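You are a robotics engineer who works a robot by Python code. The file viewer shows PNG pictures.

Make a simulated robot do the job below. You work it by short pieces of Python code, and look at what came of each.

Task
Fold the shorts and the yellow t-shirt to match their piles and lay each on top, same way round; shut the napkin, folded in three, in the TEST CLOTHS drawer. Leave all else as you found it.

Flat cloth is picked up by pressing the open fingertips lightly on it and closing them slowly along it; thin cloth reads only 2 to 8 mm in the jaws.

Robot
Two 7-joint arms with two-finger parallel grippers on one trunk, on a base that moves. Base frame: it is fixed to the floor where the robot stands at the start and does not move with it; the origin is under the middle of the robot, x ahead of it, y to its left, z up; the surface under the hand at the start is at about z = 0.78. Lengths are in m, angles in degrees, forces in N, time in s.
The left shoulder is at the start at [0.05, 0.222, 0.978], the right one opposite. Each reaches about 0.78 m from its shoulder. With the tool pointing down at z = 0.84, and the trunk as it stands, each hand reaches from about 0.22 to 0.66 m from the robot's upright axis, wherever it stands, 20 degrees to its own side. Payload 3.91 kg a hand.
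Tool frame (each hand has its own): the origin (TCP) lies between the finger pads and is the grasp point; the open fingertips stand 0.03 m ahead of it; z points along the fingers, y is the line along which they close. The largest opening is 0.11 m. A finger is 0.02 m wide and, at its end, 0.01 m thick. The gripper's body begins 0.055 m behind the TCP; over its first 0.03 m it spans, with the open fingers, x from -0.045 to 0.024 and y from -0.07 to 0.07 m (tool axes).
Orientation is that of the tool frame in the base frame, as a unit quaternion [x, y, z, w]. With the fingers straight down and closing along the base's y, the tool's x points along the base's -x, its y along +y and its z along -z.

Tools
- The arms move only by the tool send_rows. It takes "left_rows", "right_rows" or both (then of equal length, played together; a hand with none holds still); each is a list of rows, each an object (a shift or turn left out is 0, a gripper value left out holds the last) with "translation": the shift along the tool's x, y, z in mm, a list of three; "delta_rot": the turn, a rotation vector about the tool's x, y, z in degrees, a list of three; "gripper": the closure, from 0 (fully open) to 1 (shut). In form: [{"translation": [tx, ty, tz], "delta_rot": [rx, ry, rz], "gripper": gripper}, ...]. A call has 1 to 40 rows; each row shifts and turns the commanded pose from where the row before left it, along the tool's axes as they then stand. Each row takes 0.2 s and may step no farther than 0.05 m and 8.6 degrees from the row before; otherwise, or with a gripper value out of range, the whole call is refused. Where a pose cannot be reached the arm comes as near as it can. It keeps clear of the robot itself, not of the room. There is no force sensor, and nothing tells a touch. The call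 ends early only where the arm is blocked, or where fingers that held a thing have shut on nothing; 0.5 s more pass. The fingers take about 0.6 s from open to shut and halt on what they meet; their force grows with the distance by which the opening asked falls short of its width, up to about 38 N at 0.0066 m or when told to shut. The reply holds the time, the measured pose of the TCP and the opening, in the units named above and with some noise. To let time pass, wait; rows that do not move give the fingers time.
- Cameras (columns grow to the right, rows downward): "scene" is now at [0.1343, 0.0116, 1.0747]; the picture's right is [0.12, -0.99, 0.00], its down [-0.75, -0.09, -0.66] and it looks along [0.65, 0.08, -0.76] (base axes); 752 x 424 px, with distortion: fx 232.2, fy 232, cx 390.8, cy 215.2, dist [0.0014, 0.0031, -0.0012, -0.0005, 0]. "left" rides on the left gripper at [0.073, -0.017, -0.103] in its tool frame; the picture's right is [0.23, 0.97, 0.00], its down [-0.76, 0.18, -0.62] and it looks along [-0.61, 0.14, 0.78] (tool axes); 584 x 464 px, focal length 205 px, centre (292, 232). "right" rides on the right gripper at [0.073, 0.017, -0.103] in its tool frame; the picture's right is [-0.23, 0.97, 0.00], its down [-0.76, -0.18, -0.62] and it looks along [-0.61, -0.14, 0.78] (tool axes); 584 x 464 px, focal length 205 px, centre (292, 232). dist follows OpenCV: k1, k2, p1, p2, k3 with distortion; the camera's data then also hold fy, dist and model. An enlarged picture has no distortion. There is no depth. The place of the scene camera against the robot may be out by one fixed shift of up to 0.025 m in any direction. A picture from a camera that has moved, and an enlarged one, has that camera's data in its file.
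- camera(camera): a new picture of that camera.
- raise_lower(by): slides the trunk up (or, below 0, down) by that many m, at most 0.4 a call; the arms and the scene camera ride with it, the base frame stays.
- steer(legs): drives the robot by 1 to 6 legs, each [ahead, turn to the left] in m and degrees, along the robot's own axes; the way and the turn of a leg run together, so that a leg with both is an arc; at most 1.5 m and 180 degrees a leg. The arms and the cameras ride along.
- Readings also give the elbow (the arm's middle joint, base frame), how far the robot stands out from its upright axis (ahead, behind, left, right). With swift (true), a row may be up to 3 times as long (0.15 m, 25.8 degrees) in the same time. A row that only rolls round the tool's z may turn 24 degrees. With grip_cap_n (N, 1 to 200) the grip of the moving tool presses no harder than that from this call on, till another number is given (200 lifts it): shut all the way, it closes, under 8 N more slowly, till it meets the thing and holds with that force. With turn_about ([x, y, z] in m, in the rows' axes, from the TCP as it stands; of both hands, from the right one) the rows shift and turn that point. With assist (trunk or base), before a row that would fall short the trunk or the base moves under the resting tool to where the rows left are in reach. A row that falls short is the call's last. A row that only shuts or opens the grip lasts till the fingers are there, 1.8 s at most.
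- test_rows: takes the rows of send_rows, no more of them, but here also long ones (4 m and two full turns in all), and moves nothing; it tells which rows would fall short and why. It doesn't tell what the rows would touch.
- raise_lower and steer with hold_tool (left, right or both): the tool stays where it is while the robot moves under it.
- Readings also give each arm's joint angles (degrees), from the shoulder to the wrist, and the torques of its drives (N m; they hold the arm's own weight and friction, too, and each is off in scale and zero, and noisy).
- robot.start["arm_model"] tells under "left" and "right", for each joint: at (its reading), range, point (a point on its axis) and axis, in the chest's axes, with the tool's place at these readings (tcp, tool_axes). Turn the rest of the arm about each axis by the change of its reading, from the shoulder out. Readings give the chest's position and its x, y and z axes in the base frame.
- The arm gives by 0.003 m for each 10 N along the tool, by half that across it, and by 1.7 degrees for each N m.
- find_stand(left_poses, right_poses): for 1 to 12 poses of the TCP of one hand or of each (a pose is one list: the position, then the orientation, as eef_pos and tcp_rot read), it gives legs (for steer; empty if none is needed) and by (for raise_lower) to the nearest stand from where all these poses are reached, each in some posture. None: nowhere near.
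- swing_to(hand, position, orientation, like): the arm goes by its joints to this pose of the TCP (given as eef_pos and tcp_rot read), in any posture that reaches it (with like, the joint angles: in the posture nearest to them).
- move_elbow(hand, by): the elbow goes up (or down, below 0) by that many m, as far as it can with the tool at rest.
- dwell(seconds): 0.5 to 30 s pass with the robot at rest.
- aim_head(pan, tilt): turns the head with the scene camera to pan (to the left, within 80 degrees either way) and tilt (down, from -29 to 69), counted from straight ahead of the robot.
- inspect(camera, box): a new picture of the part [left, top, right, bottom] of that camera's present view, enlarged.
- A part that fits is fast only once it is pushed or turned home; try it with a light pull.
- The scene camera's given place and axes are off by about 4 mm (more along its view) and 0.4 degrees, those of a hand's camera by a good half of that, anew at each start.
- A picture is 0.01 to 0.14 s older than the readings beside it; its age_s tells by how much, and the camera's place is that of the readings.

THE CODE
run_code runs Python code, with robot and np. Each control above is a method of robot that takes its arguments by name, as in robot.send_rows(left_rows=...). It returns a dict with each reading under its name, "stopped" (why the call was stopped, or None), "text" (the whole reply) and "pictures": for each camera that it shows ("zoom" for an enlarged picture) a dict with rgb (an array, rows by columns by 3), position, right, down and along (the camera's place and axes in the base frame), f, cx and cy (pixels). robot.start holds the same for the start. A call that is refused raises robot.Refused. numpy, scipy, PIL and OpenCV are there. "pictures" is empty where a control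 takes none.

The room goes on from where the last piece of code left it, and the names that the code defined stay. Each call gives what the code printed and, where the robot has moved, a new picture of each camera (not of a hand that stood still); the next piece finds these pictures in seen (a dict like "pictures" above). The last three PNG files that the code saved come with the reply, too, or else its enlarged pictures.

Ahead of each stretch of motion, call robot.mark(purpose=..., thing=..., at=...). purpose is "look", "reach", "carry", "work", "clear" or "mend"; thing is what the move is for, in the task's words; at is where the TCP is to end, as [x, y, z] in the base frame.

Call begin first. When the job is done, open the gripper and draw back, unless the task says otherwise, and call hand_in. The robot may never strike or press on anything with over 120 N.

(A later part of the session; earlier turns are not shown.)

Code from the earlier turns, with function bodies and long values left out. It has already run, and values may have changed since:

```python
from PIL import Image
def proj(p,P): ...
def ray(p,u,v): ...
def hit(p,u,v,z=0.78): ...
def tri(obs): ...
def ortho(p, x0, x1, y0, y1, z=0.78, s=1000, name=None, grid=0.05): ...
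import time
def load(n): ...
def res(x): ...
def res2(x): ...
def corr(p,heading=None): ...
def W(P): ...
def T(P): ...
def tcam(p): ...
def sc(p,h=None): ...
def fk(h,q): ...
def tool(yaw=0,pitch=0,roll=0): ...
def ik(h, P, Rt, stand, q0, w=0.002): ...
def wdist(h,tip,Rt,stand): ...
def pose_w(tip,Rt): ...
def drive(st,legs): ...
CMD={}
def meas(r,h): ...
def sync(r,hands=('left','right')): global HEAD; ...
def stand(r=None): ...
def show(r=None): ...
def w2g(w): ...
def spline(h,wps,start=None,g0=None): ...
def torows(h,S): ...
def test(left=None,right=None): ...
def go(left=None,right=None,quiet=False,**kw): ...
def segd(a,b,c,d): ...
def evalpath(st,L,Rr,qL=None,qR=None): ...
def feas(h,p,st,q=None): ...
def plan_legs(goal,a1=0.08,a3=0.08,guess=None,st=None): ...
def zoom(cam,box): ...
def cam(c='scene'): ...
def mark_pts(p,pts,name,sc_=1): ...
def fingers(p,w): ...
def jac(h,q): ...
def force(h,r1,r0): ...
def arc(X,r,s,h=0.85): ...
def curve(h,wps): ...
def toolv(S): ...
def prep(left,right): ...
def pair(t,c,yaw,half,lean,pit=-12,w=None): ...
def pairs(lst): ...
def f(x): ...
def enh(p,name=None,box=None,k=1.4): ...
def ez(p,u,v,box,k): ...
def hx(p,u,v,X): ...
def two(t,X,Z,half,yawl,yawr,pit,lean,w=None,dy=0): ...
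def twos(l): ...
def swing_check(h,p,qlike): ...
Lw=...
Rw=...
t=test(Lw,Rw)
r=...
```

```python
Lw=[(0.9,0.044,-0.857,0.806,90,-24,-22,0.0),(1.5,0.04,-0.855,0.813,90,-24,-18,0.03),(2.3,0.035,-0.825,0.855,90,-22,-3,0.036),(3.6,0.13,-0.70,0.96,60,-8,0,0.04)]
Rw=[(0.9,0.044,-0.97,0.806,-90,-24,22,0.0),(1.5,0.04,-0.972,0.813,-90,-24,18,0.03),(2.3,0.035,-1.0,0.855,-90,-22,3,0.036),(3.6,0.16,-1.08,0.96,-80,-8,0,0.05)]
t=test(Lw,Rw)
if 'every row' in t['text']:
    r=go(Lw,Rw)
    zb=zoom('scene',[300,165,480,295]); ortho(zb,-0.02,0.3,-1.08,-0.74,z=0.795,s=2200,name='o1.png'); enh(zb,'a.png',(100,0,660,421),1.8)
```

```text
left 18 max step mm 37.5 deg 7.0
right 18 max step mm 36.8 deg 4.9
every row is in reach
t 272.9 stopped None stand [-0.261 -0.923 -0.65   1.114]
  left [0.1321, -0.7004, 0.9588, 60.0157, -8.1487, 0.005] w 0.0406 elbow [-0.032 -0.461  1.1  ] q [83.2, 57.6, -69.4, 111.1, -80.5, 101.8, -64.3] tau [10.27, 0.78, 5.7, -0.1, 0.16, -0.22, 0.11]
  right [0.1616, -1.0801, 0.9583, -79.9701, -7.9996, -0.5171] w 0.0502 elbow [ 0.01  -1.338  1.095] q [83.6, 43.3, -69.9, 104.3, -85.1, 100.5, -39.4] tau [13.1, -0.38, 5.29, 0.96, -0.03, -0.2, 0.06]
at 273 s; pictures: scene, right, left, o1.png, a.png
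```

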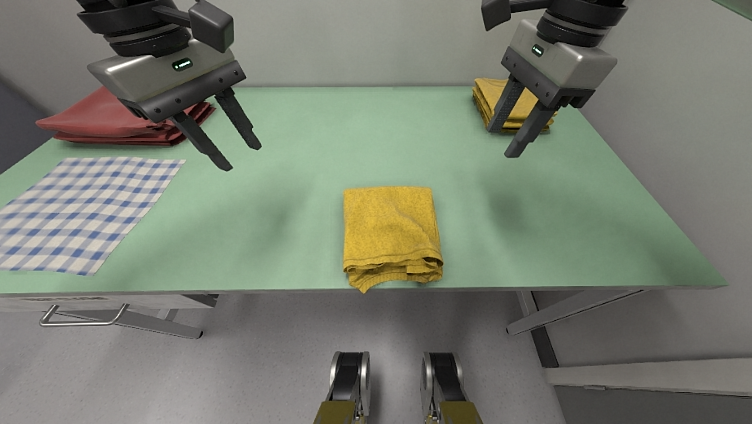

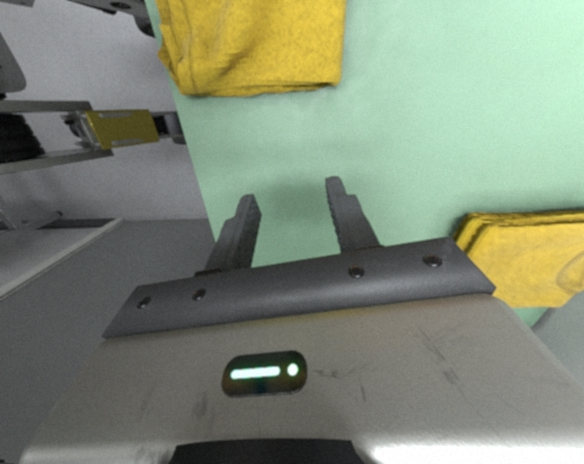

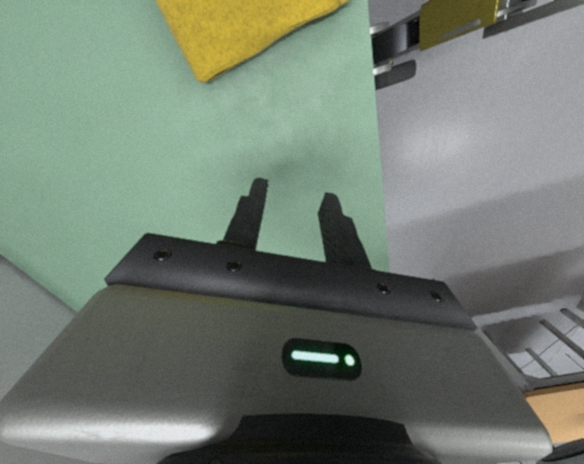

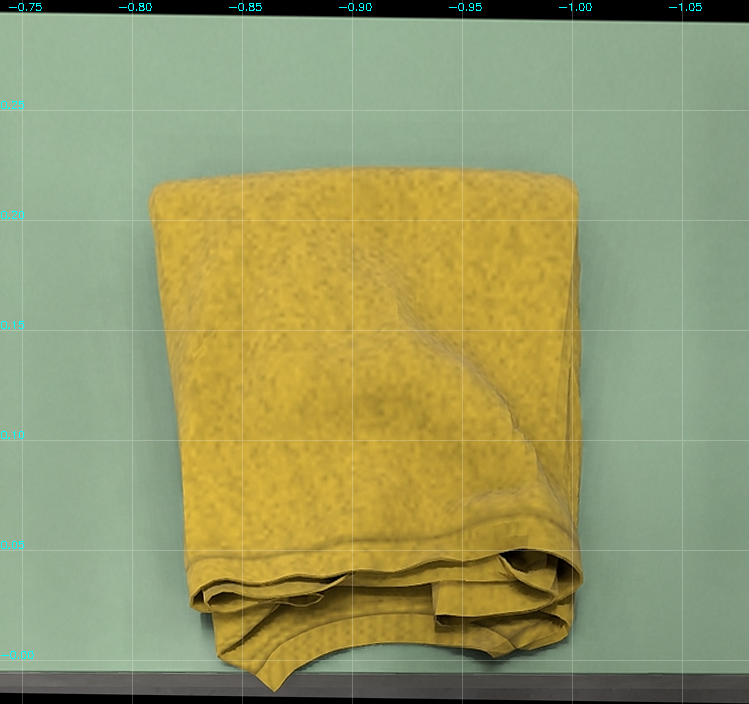

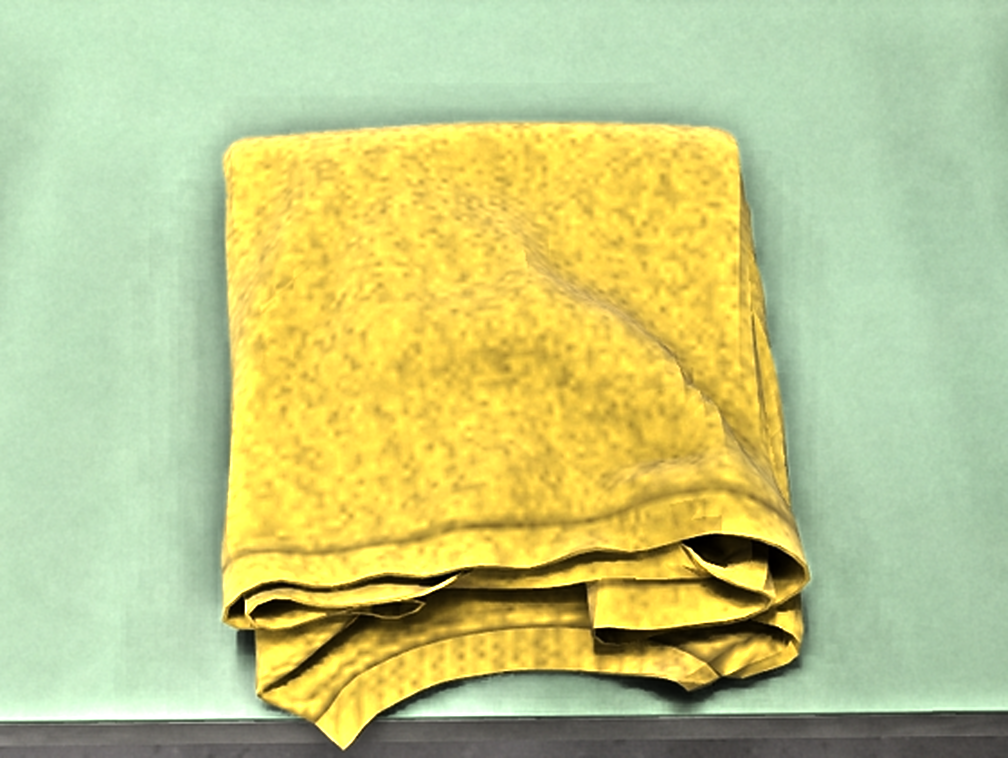

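```python
robot.mark(purpose='reach',thing='yellow t-shirt',at=W([0.21,-0.906,0.815]).tolist())
r=robot.steer(legs=[[0.113,0]]); sync(r); show(r)
Rw=[(1.8,0.208,-0.907,0.825,-90,10,-10,0.042)]
t=test(None,Rw)
if 'every row' in t['text']:
    r=go(None,Rw)
    zr=zoom('right',[170,60,420,259]); mark_pts(zr,fingers((0.208,-0.907,0.786,-90,10,-10),0.042),'a.png')
    cr=tcam(seen['right']); ortho(cr,0.0,0.3,-1.05,-0.76,z=0.79,s=2000,name='o1.png')
```

```text
t 274.4 stopped None stand [-0.151 -0.923 -0.65   1.114]
  left [0.2455, -0.7021, 0.9583, 60.1122, -8.1443, 0.0119] w 0.0406 elbow [ 0.081 -0.463  1.1  ] q [83.2, 57.6, -69.4, 111.2, -80.5, 101.8, -64.2] tau [10.74, 0.41, 6.16, -0.22, 0.2, -0.13, 0.02]
  right [0.2749, -1.0813, 0.9582, -79.9926, -7.958, -0.1964] w 0.0502 elbow [ 0.124 -1.339  1.096] q [83.6, 43.3, -69.9, 104.6, -85.3, 100.3, -39.2] tau [12.54, 0.77, 5.73, 0.38, 0.08, -0.14, 0.01]
right 9 max step mm 33.9 deg 3.2
every row is in reach
t 276.6 stopped None stand [-0.153 -0.922 -0.65   1.114]
  left [0.2459, -0.7021, 0.9586, 60.0157, -8.1487, 0.005] w 0.0406 elbow [ 0.082 -0.463  1.1  ] q [83.2, 57.6, -69.4, 111.1, -80.4, 101.8, -64.2] tau [10.06, 0.3, 5.83, -0.23, 0.24, -0.12, 0.0]
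  right [0.2083, -0.9073, 0.8249, -90.0636, 9.9441, -9.9429] w 0.0442 elbow [ 0.19  -1.152  1.055] q [78.6, 4.3, -91.1, 87.5, -92.7, 98.7, -7.6] tau [13.13, -2.38, 5.58, 1.44, 0.18, 0.31, 0.01]
at 277 s; pictures: scene, right, left, a.png, o1.png
```

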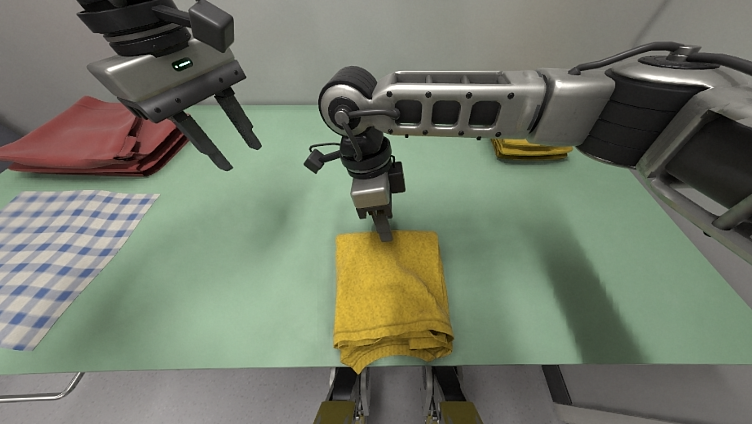

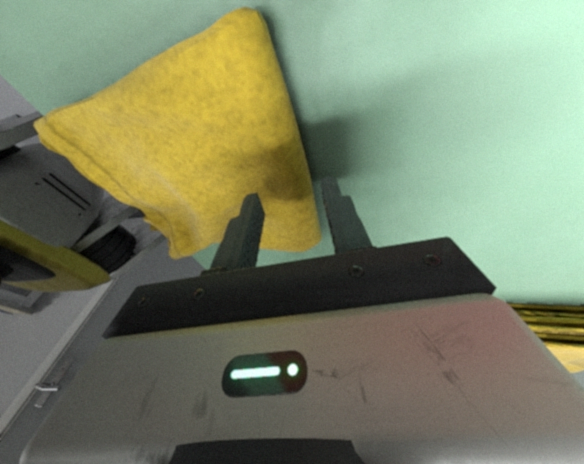

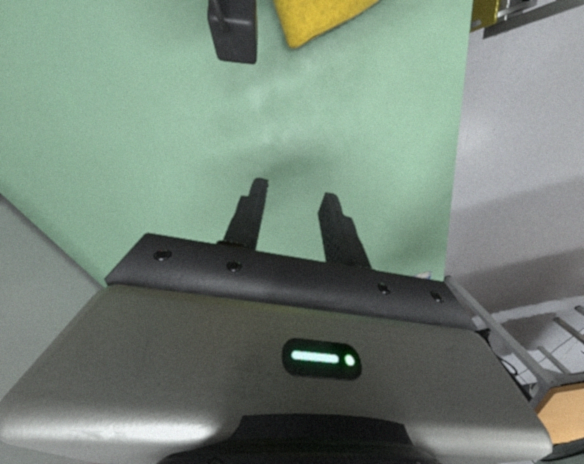

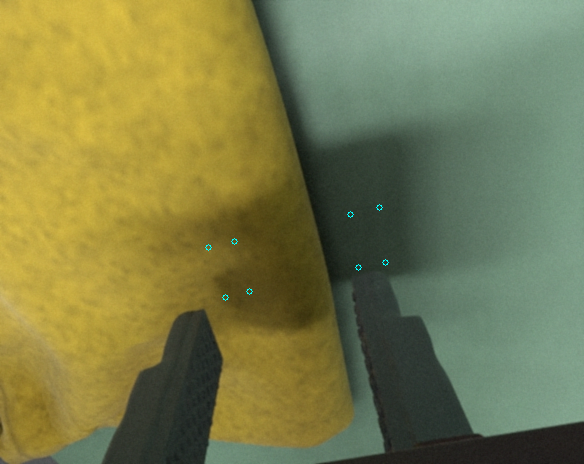

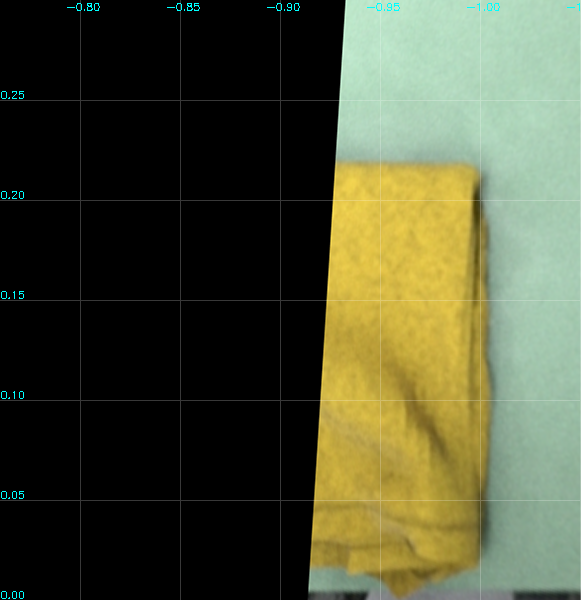

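```python
robot.mark(purpose='carry',thing='yellow t-shirt',at=W([0.44,-1.265,0.87]).tolist())
Rw=[(1.0,0.204,-0.909,0.7852,-90,10,-10,0.042),(2.4,0.188,-0.909,0.7855,-90,10,-10,0.0),(2.8,0.1875,-0.909,0.7865,-90,10,-10,0.0)]
r=go(None,Rw); print((meas(r,'right')-CMD['right'])[:3]*1000)
zr=zoom('right',[170,60,420,259]); zb=zoom('scene',[300,200,480,380])
```

```text
t 279.5 stopped None stand [-0.153 -0.922 -0.65   1.114]
  left [0.2458, -0.702, 0.9584, 60.1122, -8.1443, 0.0119] w 0.0406 elbow [ 0.082 -0.463  1.1  ] q [83.2, 57.6, -69.4, 111.1, -80.4, 101.8, -64.2] tau [10.61, 0.09, 5.7, -0.37, 0.22, -0.11, 0.07]
  right [0.1881, -0.9089, 0.7869, -90.1206, 9.9554, -9.6075] w 0.0036 elbow [ 0.185 -1.155  1.034] q [74.8, 4.8, -94.6, 90.2, -96.4, 95.1, -4.8] tau [12.19, -0.85, 5.02, 2.29, 0.2, 0.08, -0.01]
[0.588 0.136 0.366]
at 280 s; pictures: scene, right, 322_zoom.png, 323_zoom.png
```

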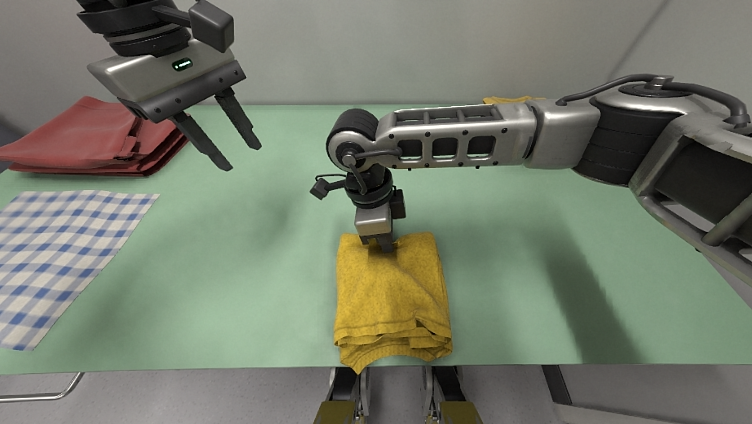

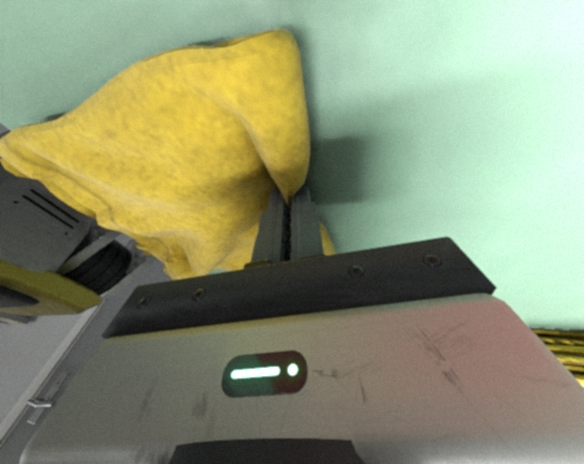

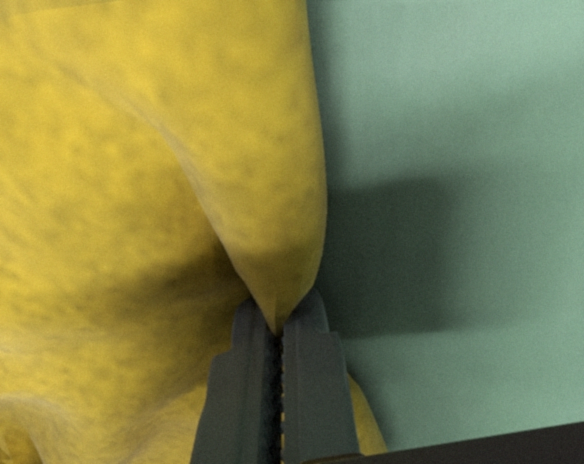

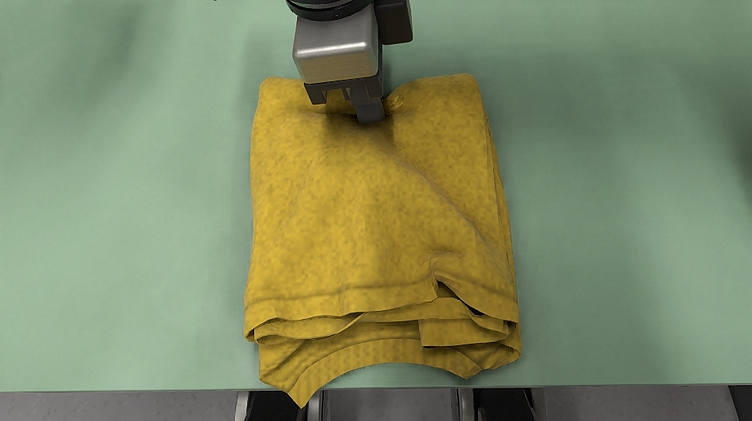

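```python
Rw=[(0.5,0.188,-0.909,0.81,-90,10,-8),(1.7,0.19,-0.912,0.95,-90,10,0),(2.5,0.22,-0.94,1.04,-90,10,8),(3.8,0.40,-1.12,1.10,-90,10,25)]
t=test(None,Rw)
if 'every row' in t['text']:
    r=go(None,Rw); time.sleep(1.5)
    zb=zoom('scene',[380,0,640,170]); zr=zoom('right',[60,0,480,330])
```

```text
right 20 max step mm 44.2 deg 2.9
every row is in reach
t 284.6 stopped None stand [-0.153 -0.922 -0.65   1.114]
  left [0.2459, -0.702, 0.9585, 60.1122, -8.1443, 0.0119] w 0.0406 elbow [ 0.082 -0.463  1.099] q [83.0, 57.5, -69.0, 111.1, -80.5, 102.0, -64.2] tau [10.58, 0.38, 5.86, -0.22, 0.23, -0.1, 0.01]
  right [0.3993, -1.1194, 1.0999, -89.9304, 10.0525, 25.0266] w 0.0034 elbow [ 0.126 -1.296  1.233] q [117.8, 33.6, -95.4, 86.8, -93.4, 93.9, -37.7] tau [14.6, -1.45, 5.64, -1.57, -0.49, -0.2, 0.04]
at 286 s; pictures: scene, right, 327_zoom.png, 328_zoom.png
```

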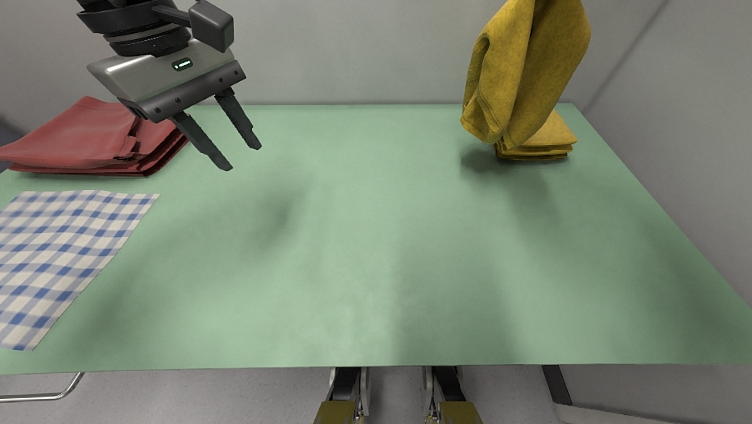

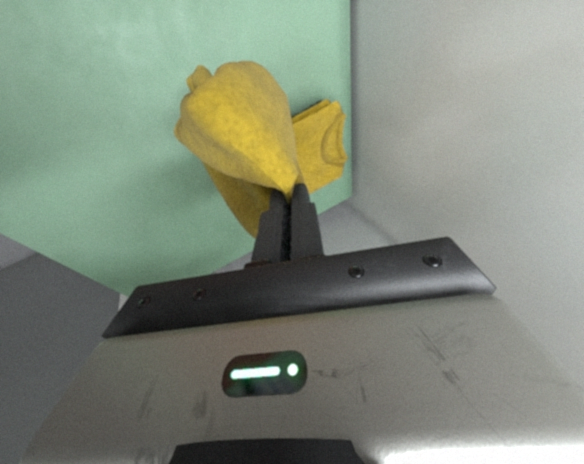

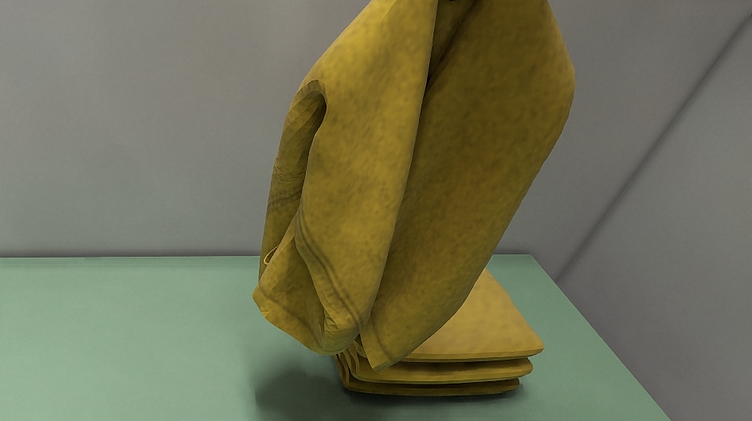

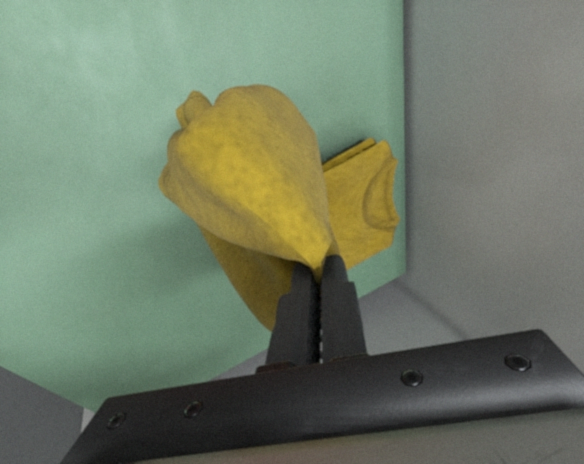

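```python
robot.mark(purpose='mend',thing='yellow t-shirt',at=W([0.27,-0.92,0.83]).tolist())
Rw=[(1.6,0.14,-0.935,1.04,-90,10,8),(2.3,0.11,-0.92,0.985,-90,10,0),(3.3,0.19,-0.92,0.895,-90,10,-12),(4.1,0.262,-0.92,0.825,-90,10,-22),(4.6,0.285,-0.92,0.798,-90,10,-25)]
t=test(None,Rw)
if 'every row' in t['text']:
    r=go(None,Rw); time.sleep(1.0)
    zb=zoom('scene',[300,180,490,350]); zr=zoom('right',[0,0,420,330])
```

```text
right 24 max step mm 44.5 deg 2.7
every row is in reach
t 291.4 stopped None stand [-0.153 -0.922 -0.65   1.115]
  left [0.2458, -0.7021, 0.9585, 60.0157, -8.1487, 0.005] w 0.0406 elbow [ 0.082 -0.463  1.1  ] q [82.8, 57.6, -69.1, 111.2, -80.7, 101.8, -64.2] tau [10.47, 0.44, 5.83, -0.13, 0.27, -0.1, 0.03]
  right [0.2843, -0.9199, 0.7983, -89.9821, 10.089, -24.8568] w 0.0034 elbow [ 0.187 -1.087  1.07 ] q [82.2, -8.5, -105.8, 43.3, -72.1, 98.1, -41.5] tau [16.36, -0.3, 3.19, -0.02, 0.15, 0.32, -0.01]
at 292 s; pictures: scene, right, 332_zoom.png, 333_zoom.png
```

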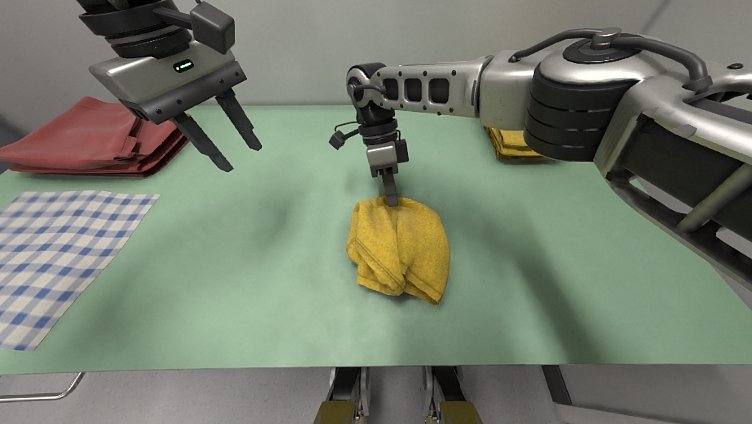

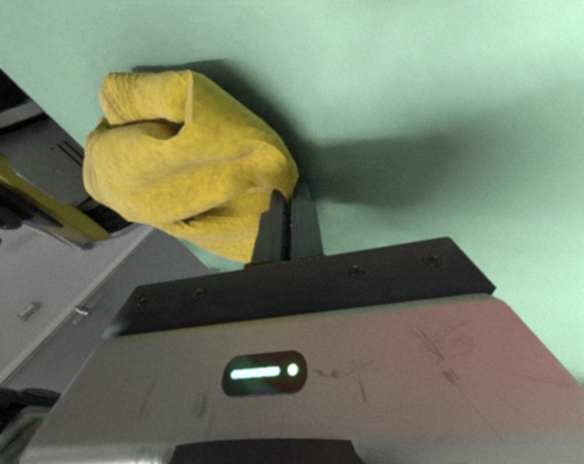

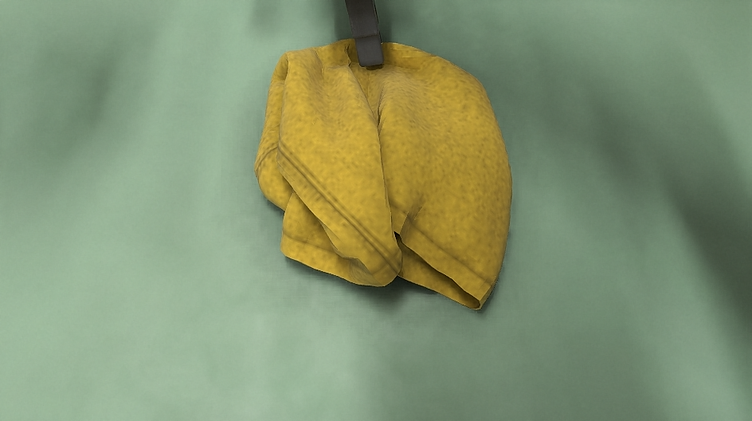

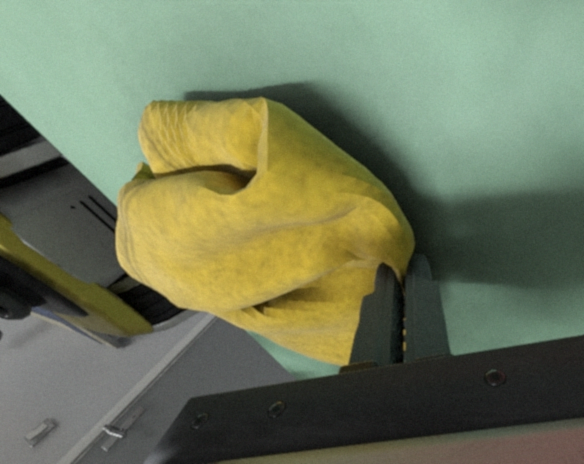

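```python
zb=zoom('scene',[310,190,490,310]); enh(zb,'a.png',(120,0,620,421),2.2)
zr=zoom('right',[60,50,320,280]); enh(zr,'b.png',k=1.8)
cl=cam('left'); Image.fromarray(cl['rgb']).save('c.png')
```

```text
at 292 s; pictures: a.png, b.png, c.png
```

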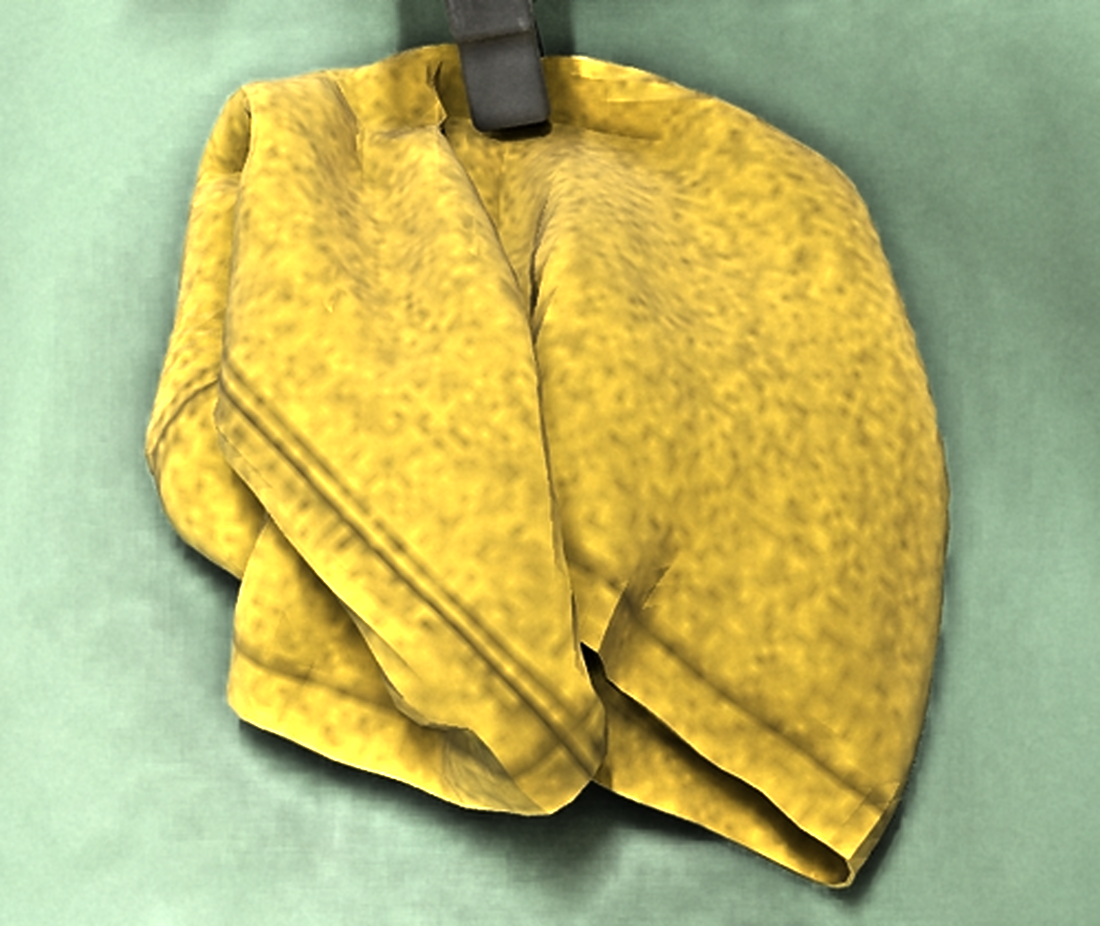

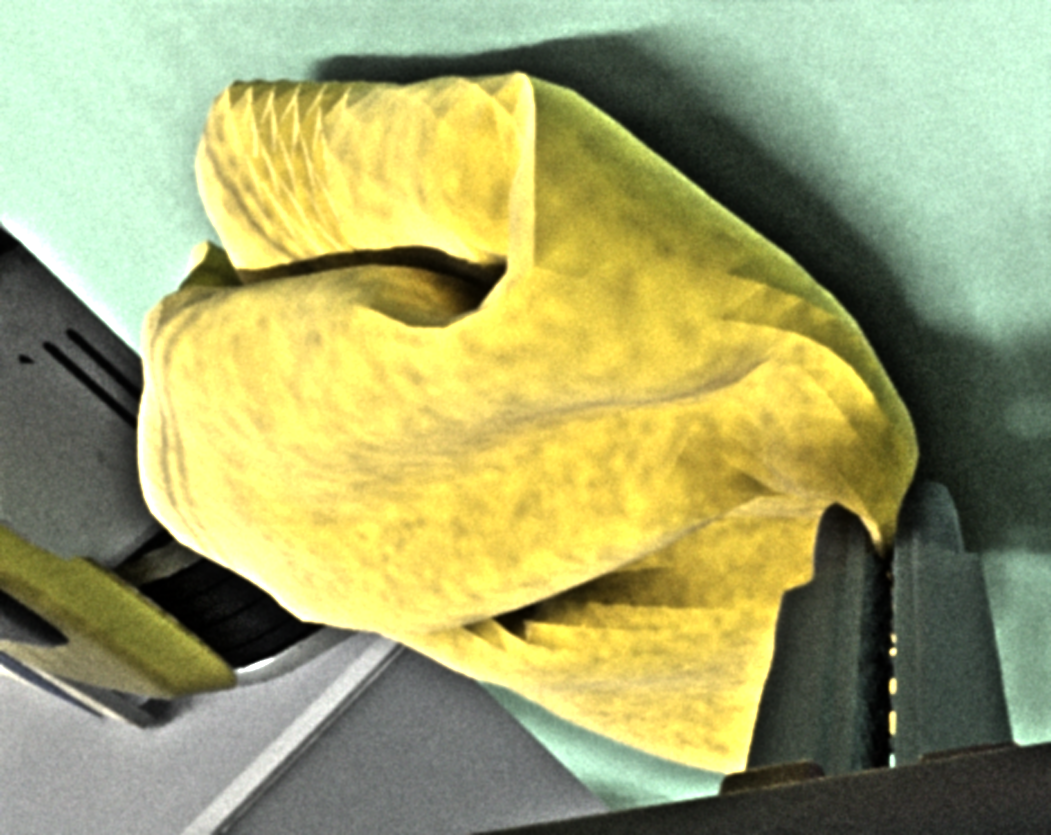

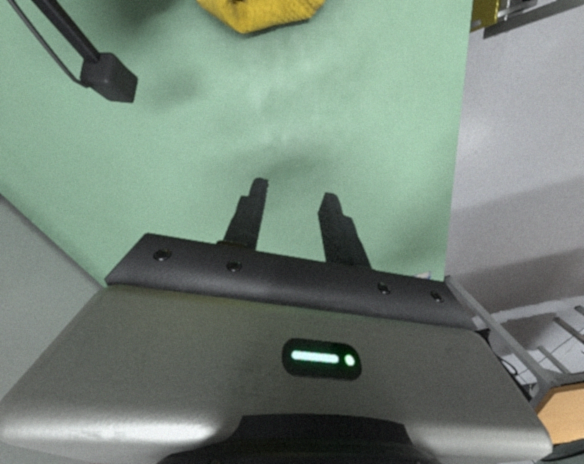

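```python
for z_ in(0.785,0.80,0.815): print(z_,hit(zb,391,354,z_),hit(zb,505,401,z_))
Rw=[(0.5,0.287,-0.92,0.806,-90,10,-24,0.03),(1.3,0.30,-0.93,0.86,-85,8,-15,0.036),(3.2,0.10,-1.02,0.86,-50,-10,0,0.036)]
Lw=[(1.0,0.246,-0.70,0.958,60,-8,0,0.04),(3.2,0.10,-0.875,0.87,60,-25,0,0.04)]
t=test(Lw,Rw)
if 'every row' in t['text']:
    r=go(Lw,Rw)
    zb=zoom('scene',[310,190,490,320]); zr=zoom('right',[170,0,470,239]); zl=zoom('left',[120,0,420,239])
    enh(zb,'a.png',(120,0,620,421),2.2);enh(zr,'b.png',k=1.8);enh(zl,'c.png',k=1.8)
```

```text
0.785 [ 0.106 -0.934  0.785] [ 0.083 -0.987  0.785]
0.8 [ 0.102 -0.934  0.8  ] [ 0.08  -0.985  0.8  ]
0.815 [ 0.097 -0.933  0.815] [ 0.076 -0.982  0.815]
left 16 max step mm 30.7 deg 2.2
right 16 max step mm 33.3 deg 5.5
every row is in reach
t 296.0 stopped None stand [-0.153 -0.922 -0.65   1.114]
  left [0.1, -0.8748, 0.8701, 60.1543, -24.7716, 0.0096] w 0.0406 elbow [ 0.117 -0.51   1.03 ] q [67.2, 44.3, -77.1, 134.5, -90.9, 77.7, -32.2] tau [8.85, 0.25, 4.92, 1.55, 0.33, -0.4, 0.01]
  right [0.0993, -1.0204, 0.8605, -49.9591, -9.7154, 0.0557] w 0.0356 elbow [ 0.13  -1.333  1.128] q [94.5, 41.9, -103.7, 137.9, -90.0, 72.4, -36.0] tau [9.97, 0.12, 4.37, 0.66, 0.14, -0.14, -0.03]
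at 296 s; pictures: scene, right, left, a.png, b.png, c.png
```

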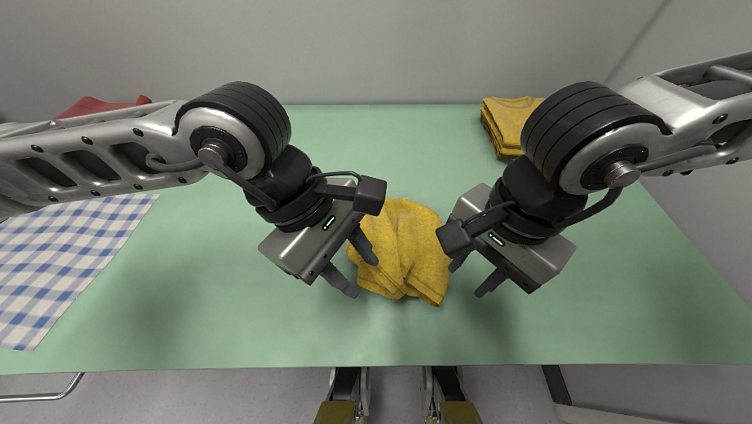

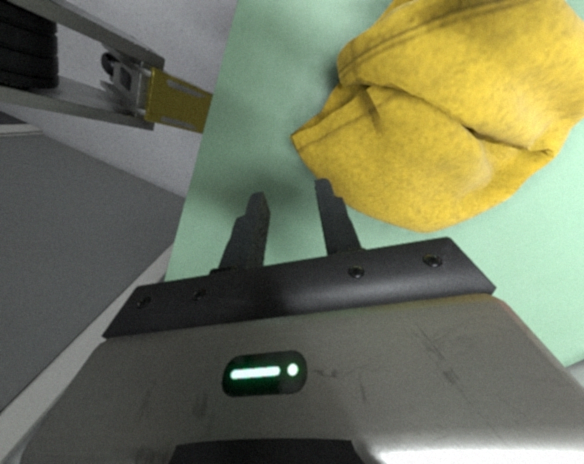

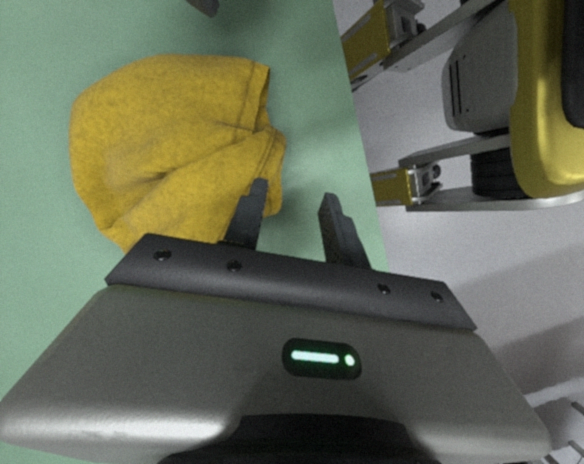

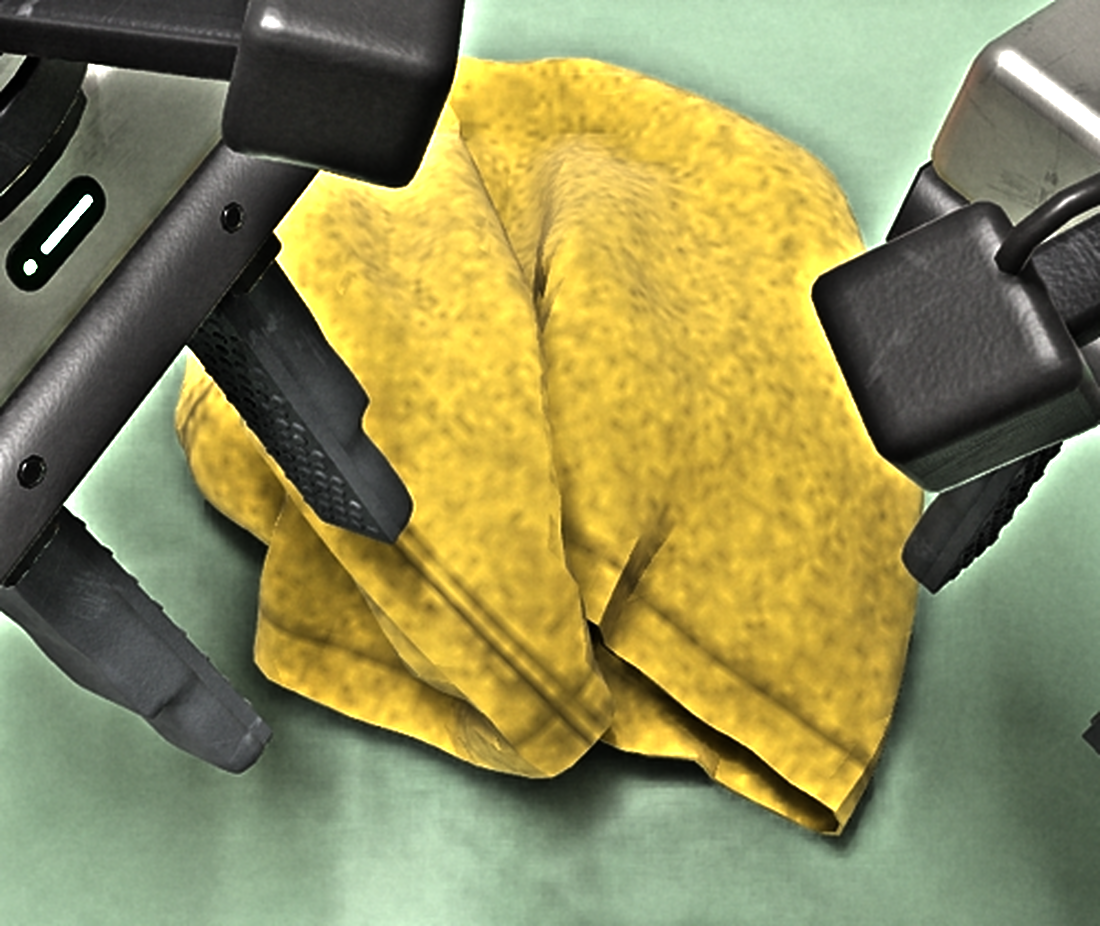

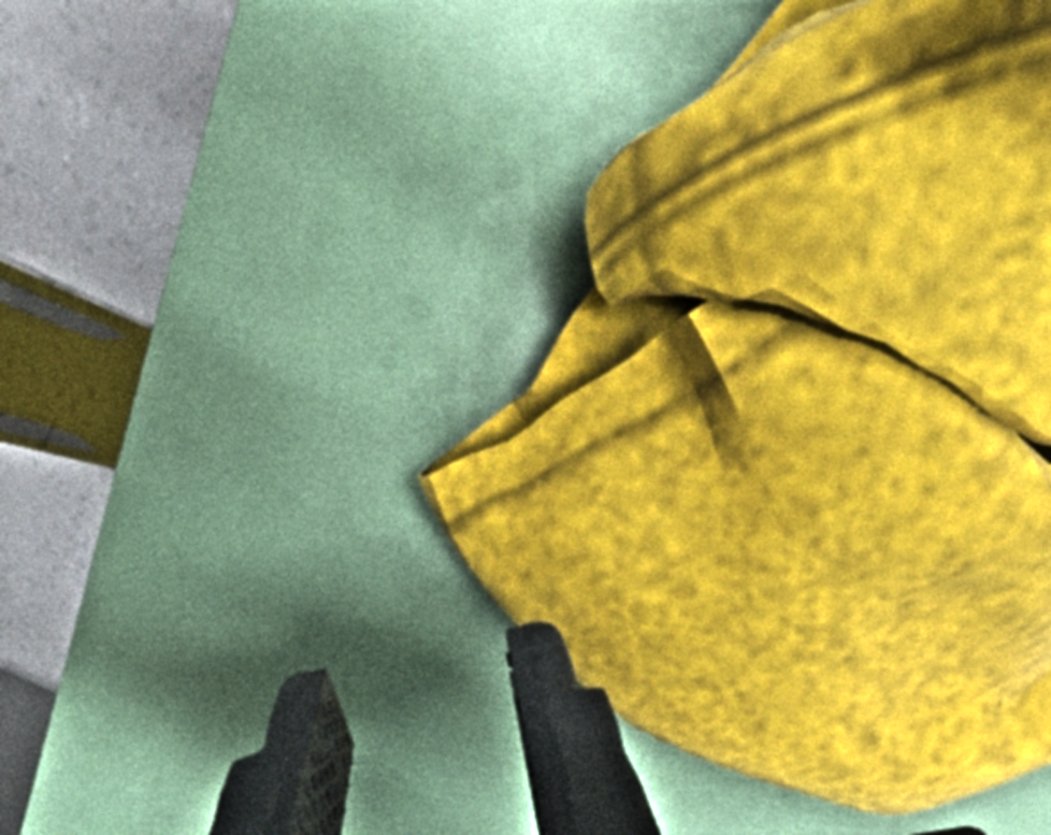

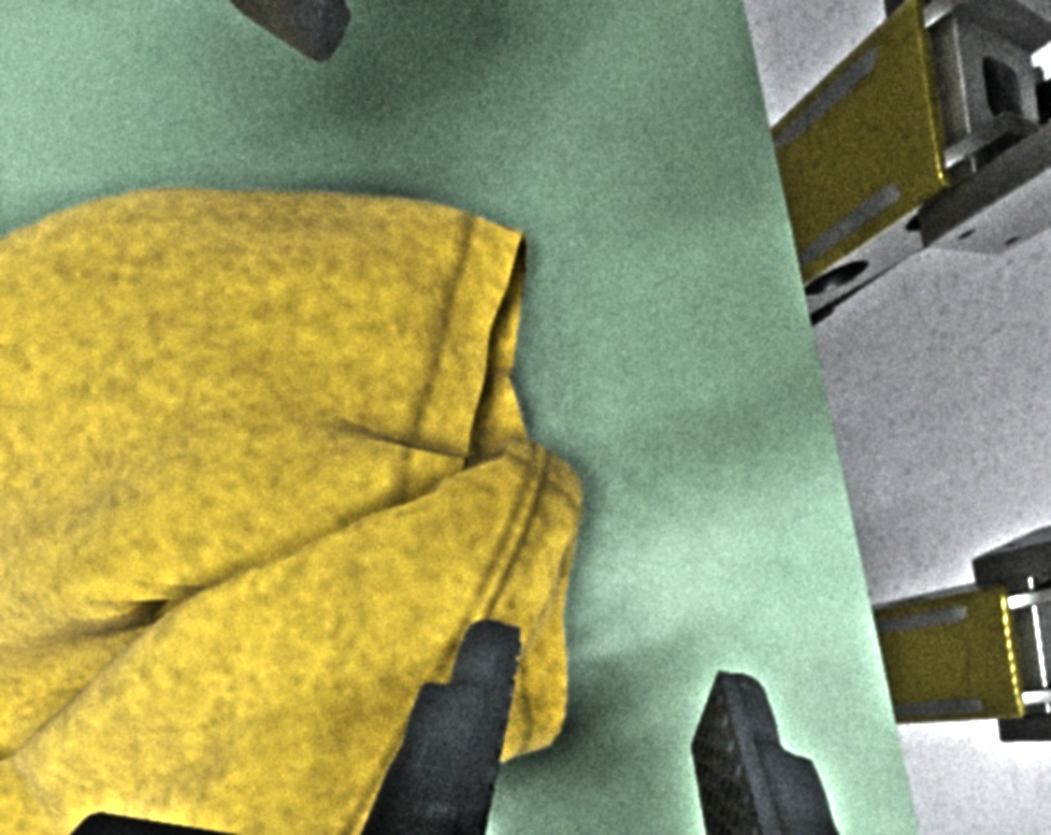

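```python
A=(120,0);O=(0,0)
print('left corner',tri([ez(zb,605,735,A,2.2),ez(zr,592,255,O,1.8),ez(zl,543,447,O,1.8)]))
print('hem x seam',tri([ez(zb,567,706,A,2.2),ez(zr,640,215,O,1.8),ez(zl,535,478,O,1.8)]))
print('left lower',tri([ez(zb,550,777,A,2.2),ez(zr,590,195,O,1.8),ez(zl,581,492,O,1.8)]))
print('left upper',tri([ez(zb,610,715,A,2.2),ez(zr,610,302,O,1.8),ez(zl,515,438,O,1.8)]))
print('right corner',tri([ez(zb,838,832,A,2.2),ez(zr,423,476,O,1.8),ez(zl,523,233,O,1.8)]))
print('pleat',tri([ez(zb,603,643,A,2.2),ez(zr,688,314,O,1.8),ez(zl,467,457,O,1.8)]))
print('step',tri([ez(zb,712,775,A,2.2),ez(zr,515,403,O,1.8),ez(zl,511,378,O,1.8)]))
print('far-left hem',tri([ez(zb,257,665,A,2.2),ez(zl,555,745,O,1.8)]))
print('seam mid',tri([ez(zb,450,595,A,2.2),ez(zr,850,105,O,1.8)]))
```

```text
left corner (array([ 0.092, -0.934,  0.82 ]), [array([-0.6, -0.1]), array([0.1, 0.7]), array([ 0.2, -0.4])])
hem x seam (array([ 0.096, -0.926,  0.827]), [array([ 0.3, -0.4]), array([0.4, 1.1]), array([1.1, 0.4])])
left lower (array([ 0.086, -0.923,  0.809]), [array([0.7, 0.6]), array([-0.5, -3.2]), array([-2.2, -0. ])])
left upper (array([ 0.098, -0.938,  0.816]), [array([ 3.3, -2.1]), array([-2.4, -3.1]), array([-0.2,  3.3])])
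right corner (array([ 0.078, -0.989,  0.796]), [array([ 1.9, -3.3]), array([-2.9, -0.8]), array([1. , 3.8])])
pleat (array([ 0.112, -0.935,  0.827]), [array([ 0.8, -3.7]), array([-5.2, -2.1]), array([-0.3,  2.1])])
step (array([ 0.092, -0.962,  0.784]), [array([0.4, 0.1]), array([-0.6, -1.5]), array([-1.4, -0.1])])
far-left hem (array([ 0.114, -0.856,  0.802]), [array([2. , 0.1]), array([0.5, 1.8])])
seam mid (array([ 0.118, -0.901,  0.837]), [array([-0.2, -0.7]), array([-1.1,  0. ])])
at 296 s; pictures: none, as the robot has not moved
```

```python
Rw=[(0.9,0.088,-0.986,0.82,-66,-8,0,0.038),(1.6,0.088,-0.985,0.7862,-66,-8,0,0.038),(2.7,0.098,-0.981,0.7862,-66,-8,0,0.0),(3.1,0.098,-0.9815,0.787,-66,-8,0,0.0)]
Lw=[(1.0,0.10,-0.84,0.885,56,-22,0,0.032)]
t=test(Lw,Rw)
if 'every row' in t['text']:
    r=go(Lw,Rw)
    zr=zoom('right',[190,60,440,259]); zl=zoom('left',[150,0,420,215])
```

```text
left 16 max step mm 9.2 deg 1.3
right 16 max step mm 14.3 deg 4.6
every row is in reach
t 300.0 stopped None stand [-0.153 -0.922 -0.65   1.112]
  left [0.0999, -0.8404, 0.8849, 56.0041, -21.9311, -0.2474] w 0.0335 elbow [ 0.103 -0.49   1.046] q [69.9, 49.7, -74.5, 136.8, -85.5, 81.8, -38.7] tau [8.53, 0.6, 5.17, 0.72, 0.29, -0.31, 0.06]
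  right [0.0975, -0.9818, 0.7863, -65.9564, -7.9228, 0.109] w 0.0023 elbow [ 0.161 -1.283  1.081] q [85.0, 30.2, -111.1, 132.2, -108.3, 68.0, -9.9] tau [9.98, 0.13, 4.2, 2.01, 0.0, -0.18, 0.0]
at 300 s; pictures: scene, right, left, 346_zoom.png, 347_zoom.png
```

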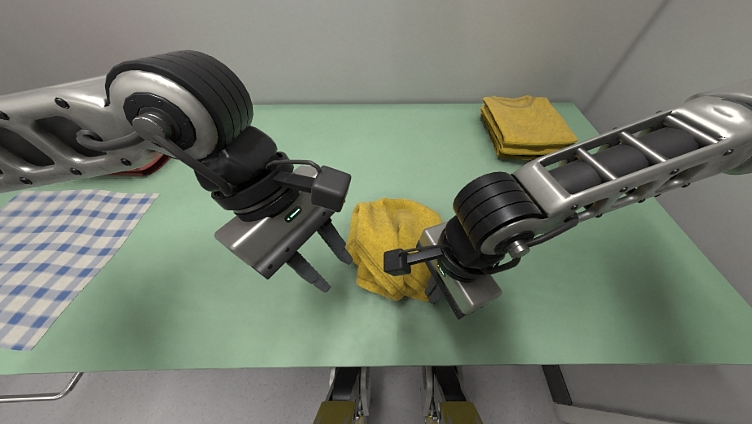

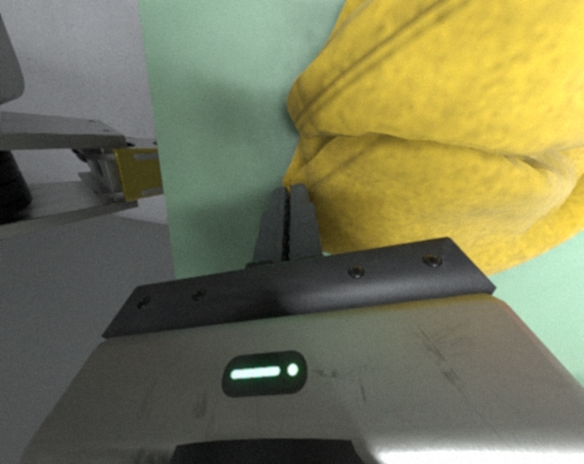

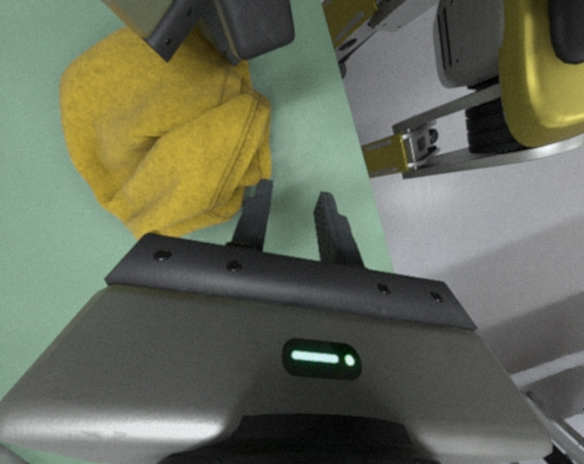

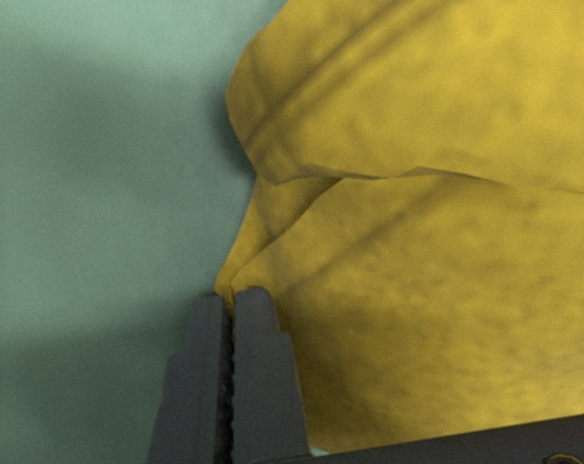

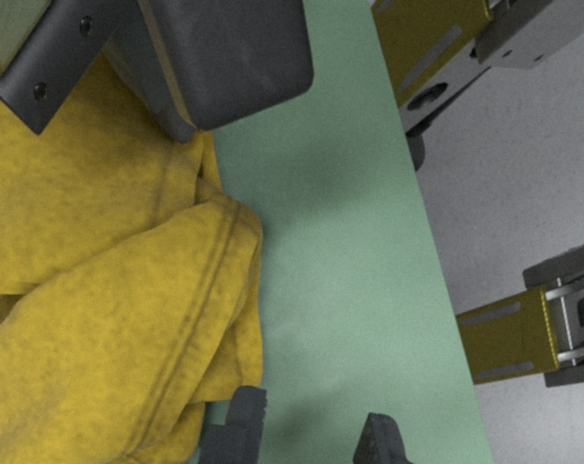

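```python
Rw=[(0.4,0.099,-0.986,0.80,-66,-8,0),(1.6,0.135,-1.075,0.83,-70,-15,0)]
r=go(None,Rw)
zb=zoom('scene',[310,190,510,320]); zr=zoom('right',[170,0,470,239]); zl=zoom('left',[120,0,420,239])
enh(zb,'a.png',(100,0,650,421),2);enh(zr,'b.png',k=1.6);enh(zl,'c.png',k=1.6);
```

```text
t 302.1 stopped None stand [-0.153 -0.922 -0.65   1.115]
  left [0.1, -0.8402, 0.8849, 56.0041, -21.9311, -0.2474] w 0.0335 elbow [ 0.102 -0.489  1.047] q [69.6, 49.8, -74.8, 136.8, -86.0, 81.6, -38.8] tau [9.31, -0.05, 4.94, 0.67, 0.35, -0.3, 0.04]
  right [0.1347, -1.0755, 0.8302, -70.1278, -14.6582, -0.1269] w 0.0023 elbow [ 0.064 -1.394  1.113] q [91.6, 59.0, -109.0, 133.9, -92.6, 64.9, -37.5] tau [8.56, -0.09, 4.85, 1.42, 0.06, -0.26, 0.03]
at 302 s; pictures: scene, right, a.png, b.png, c.png
```

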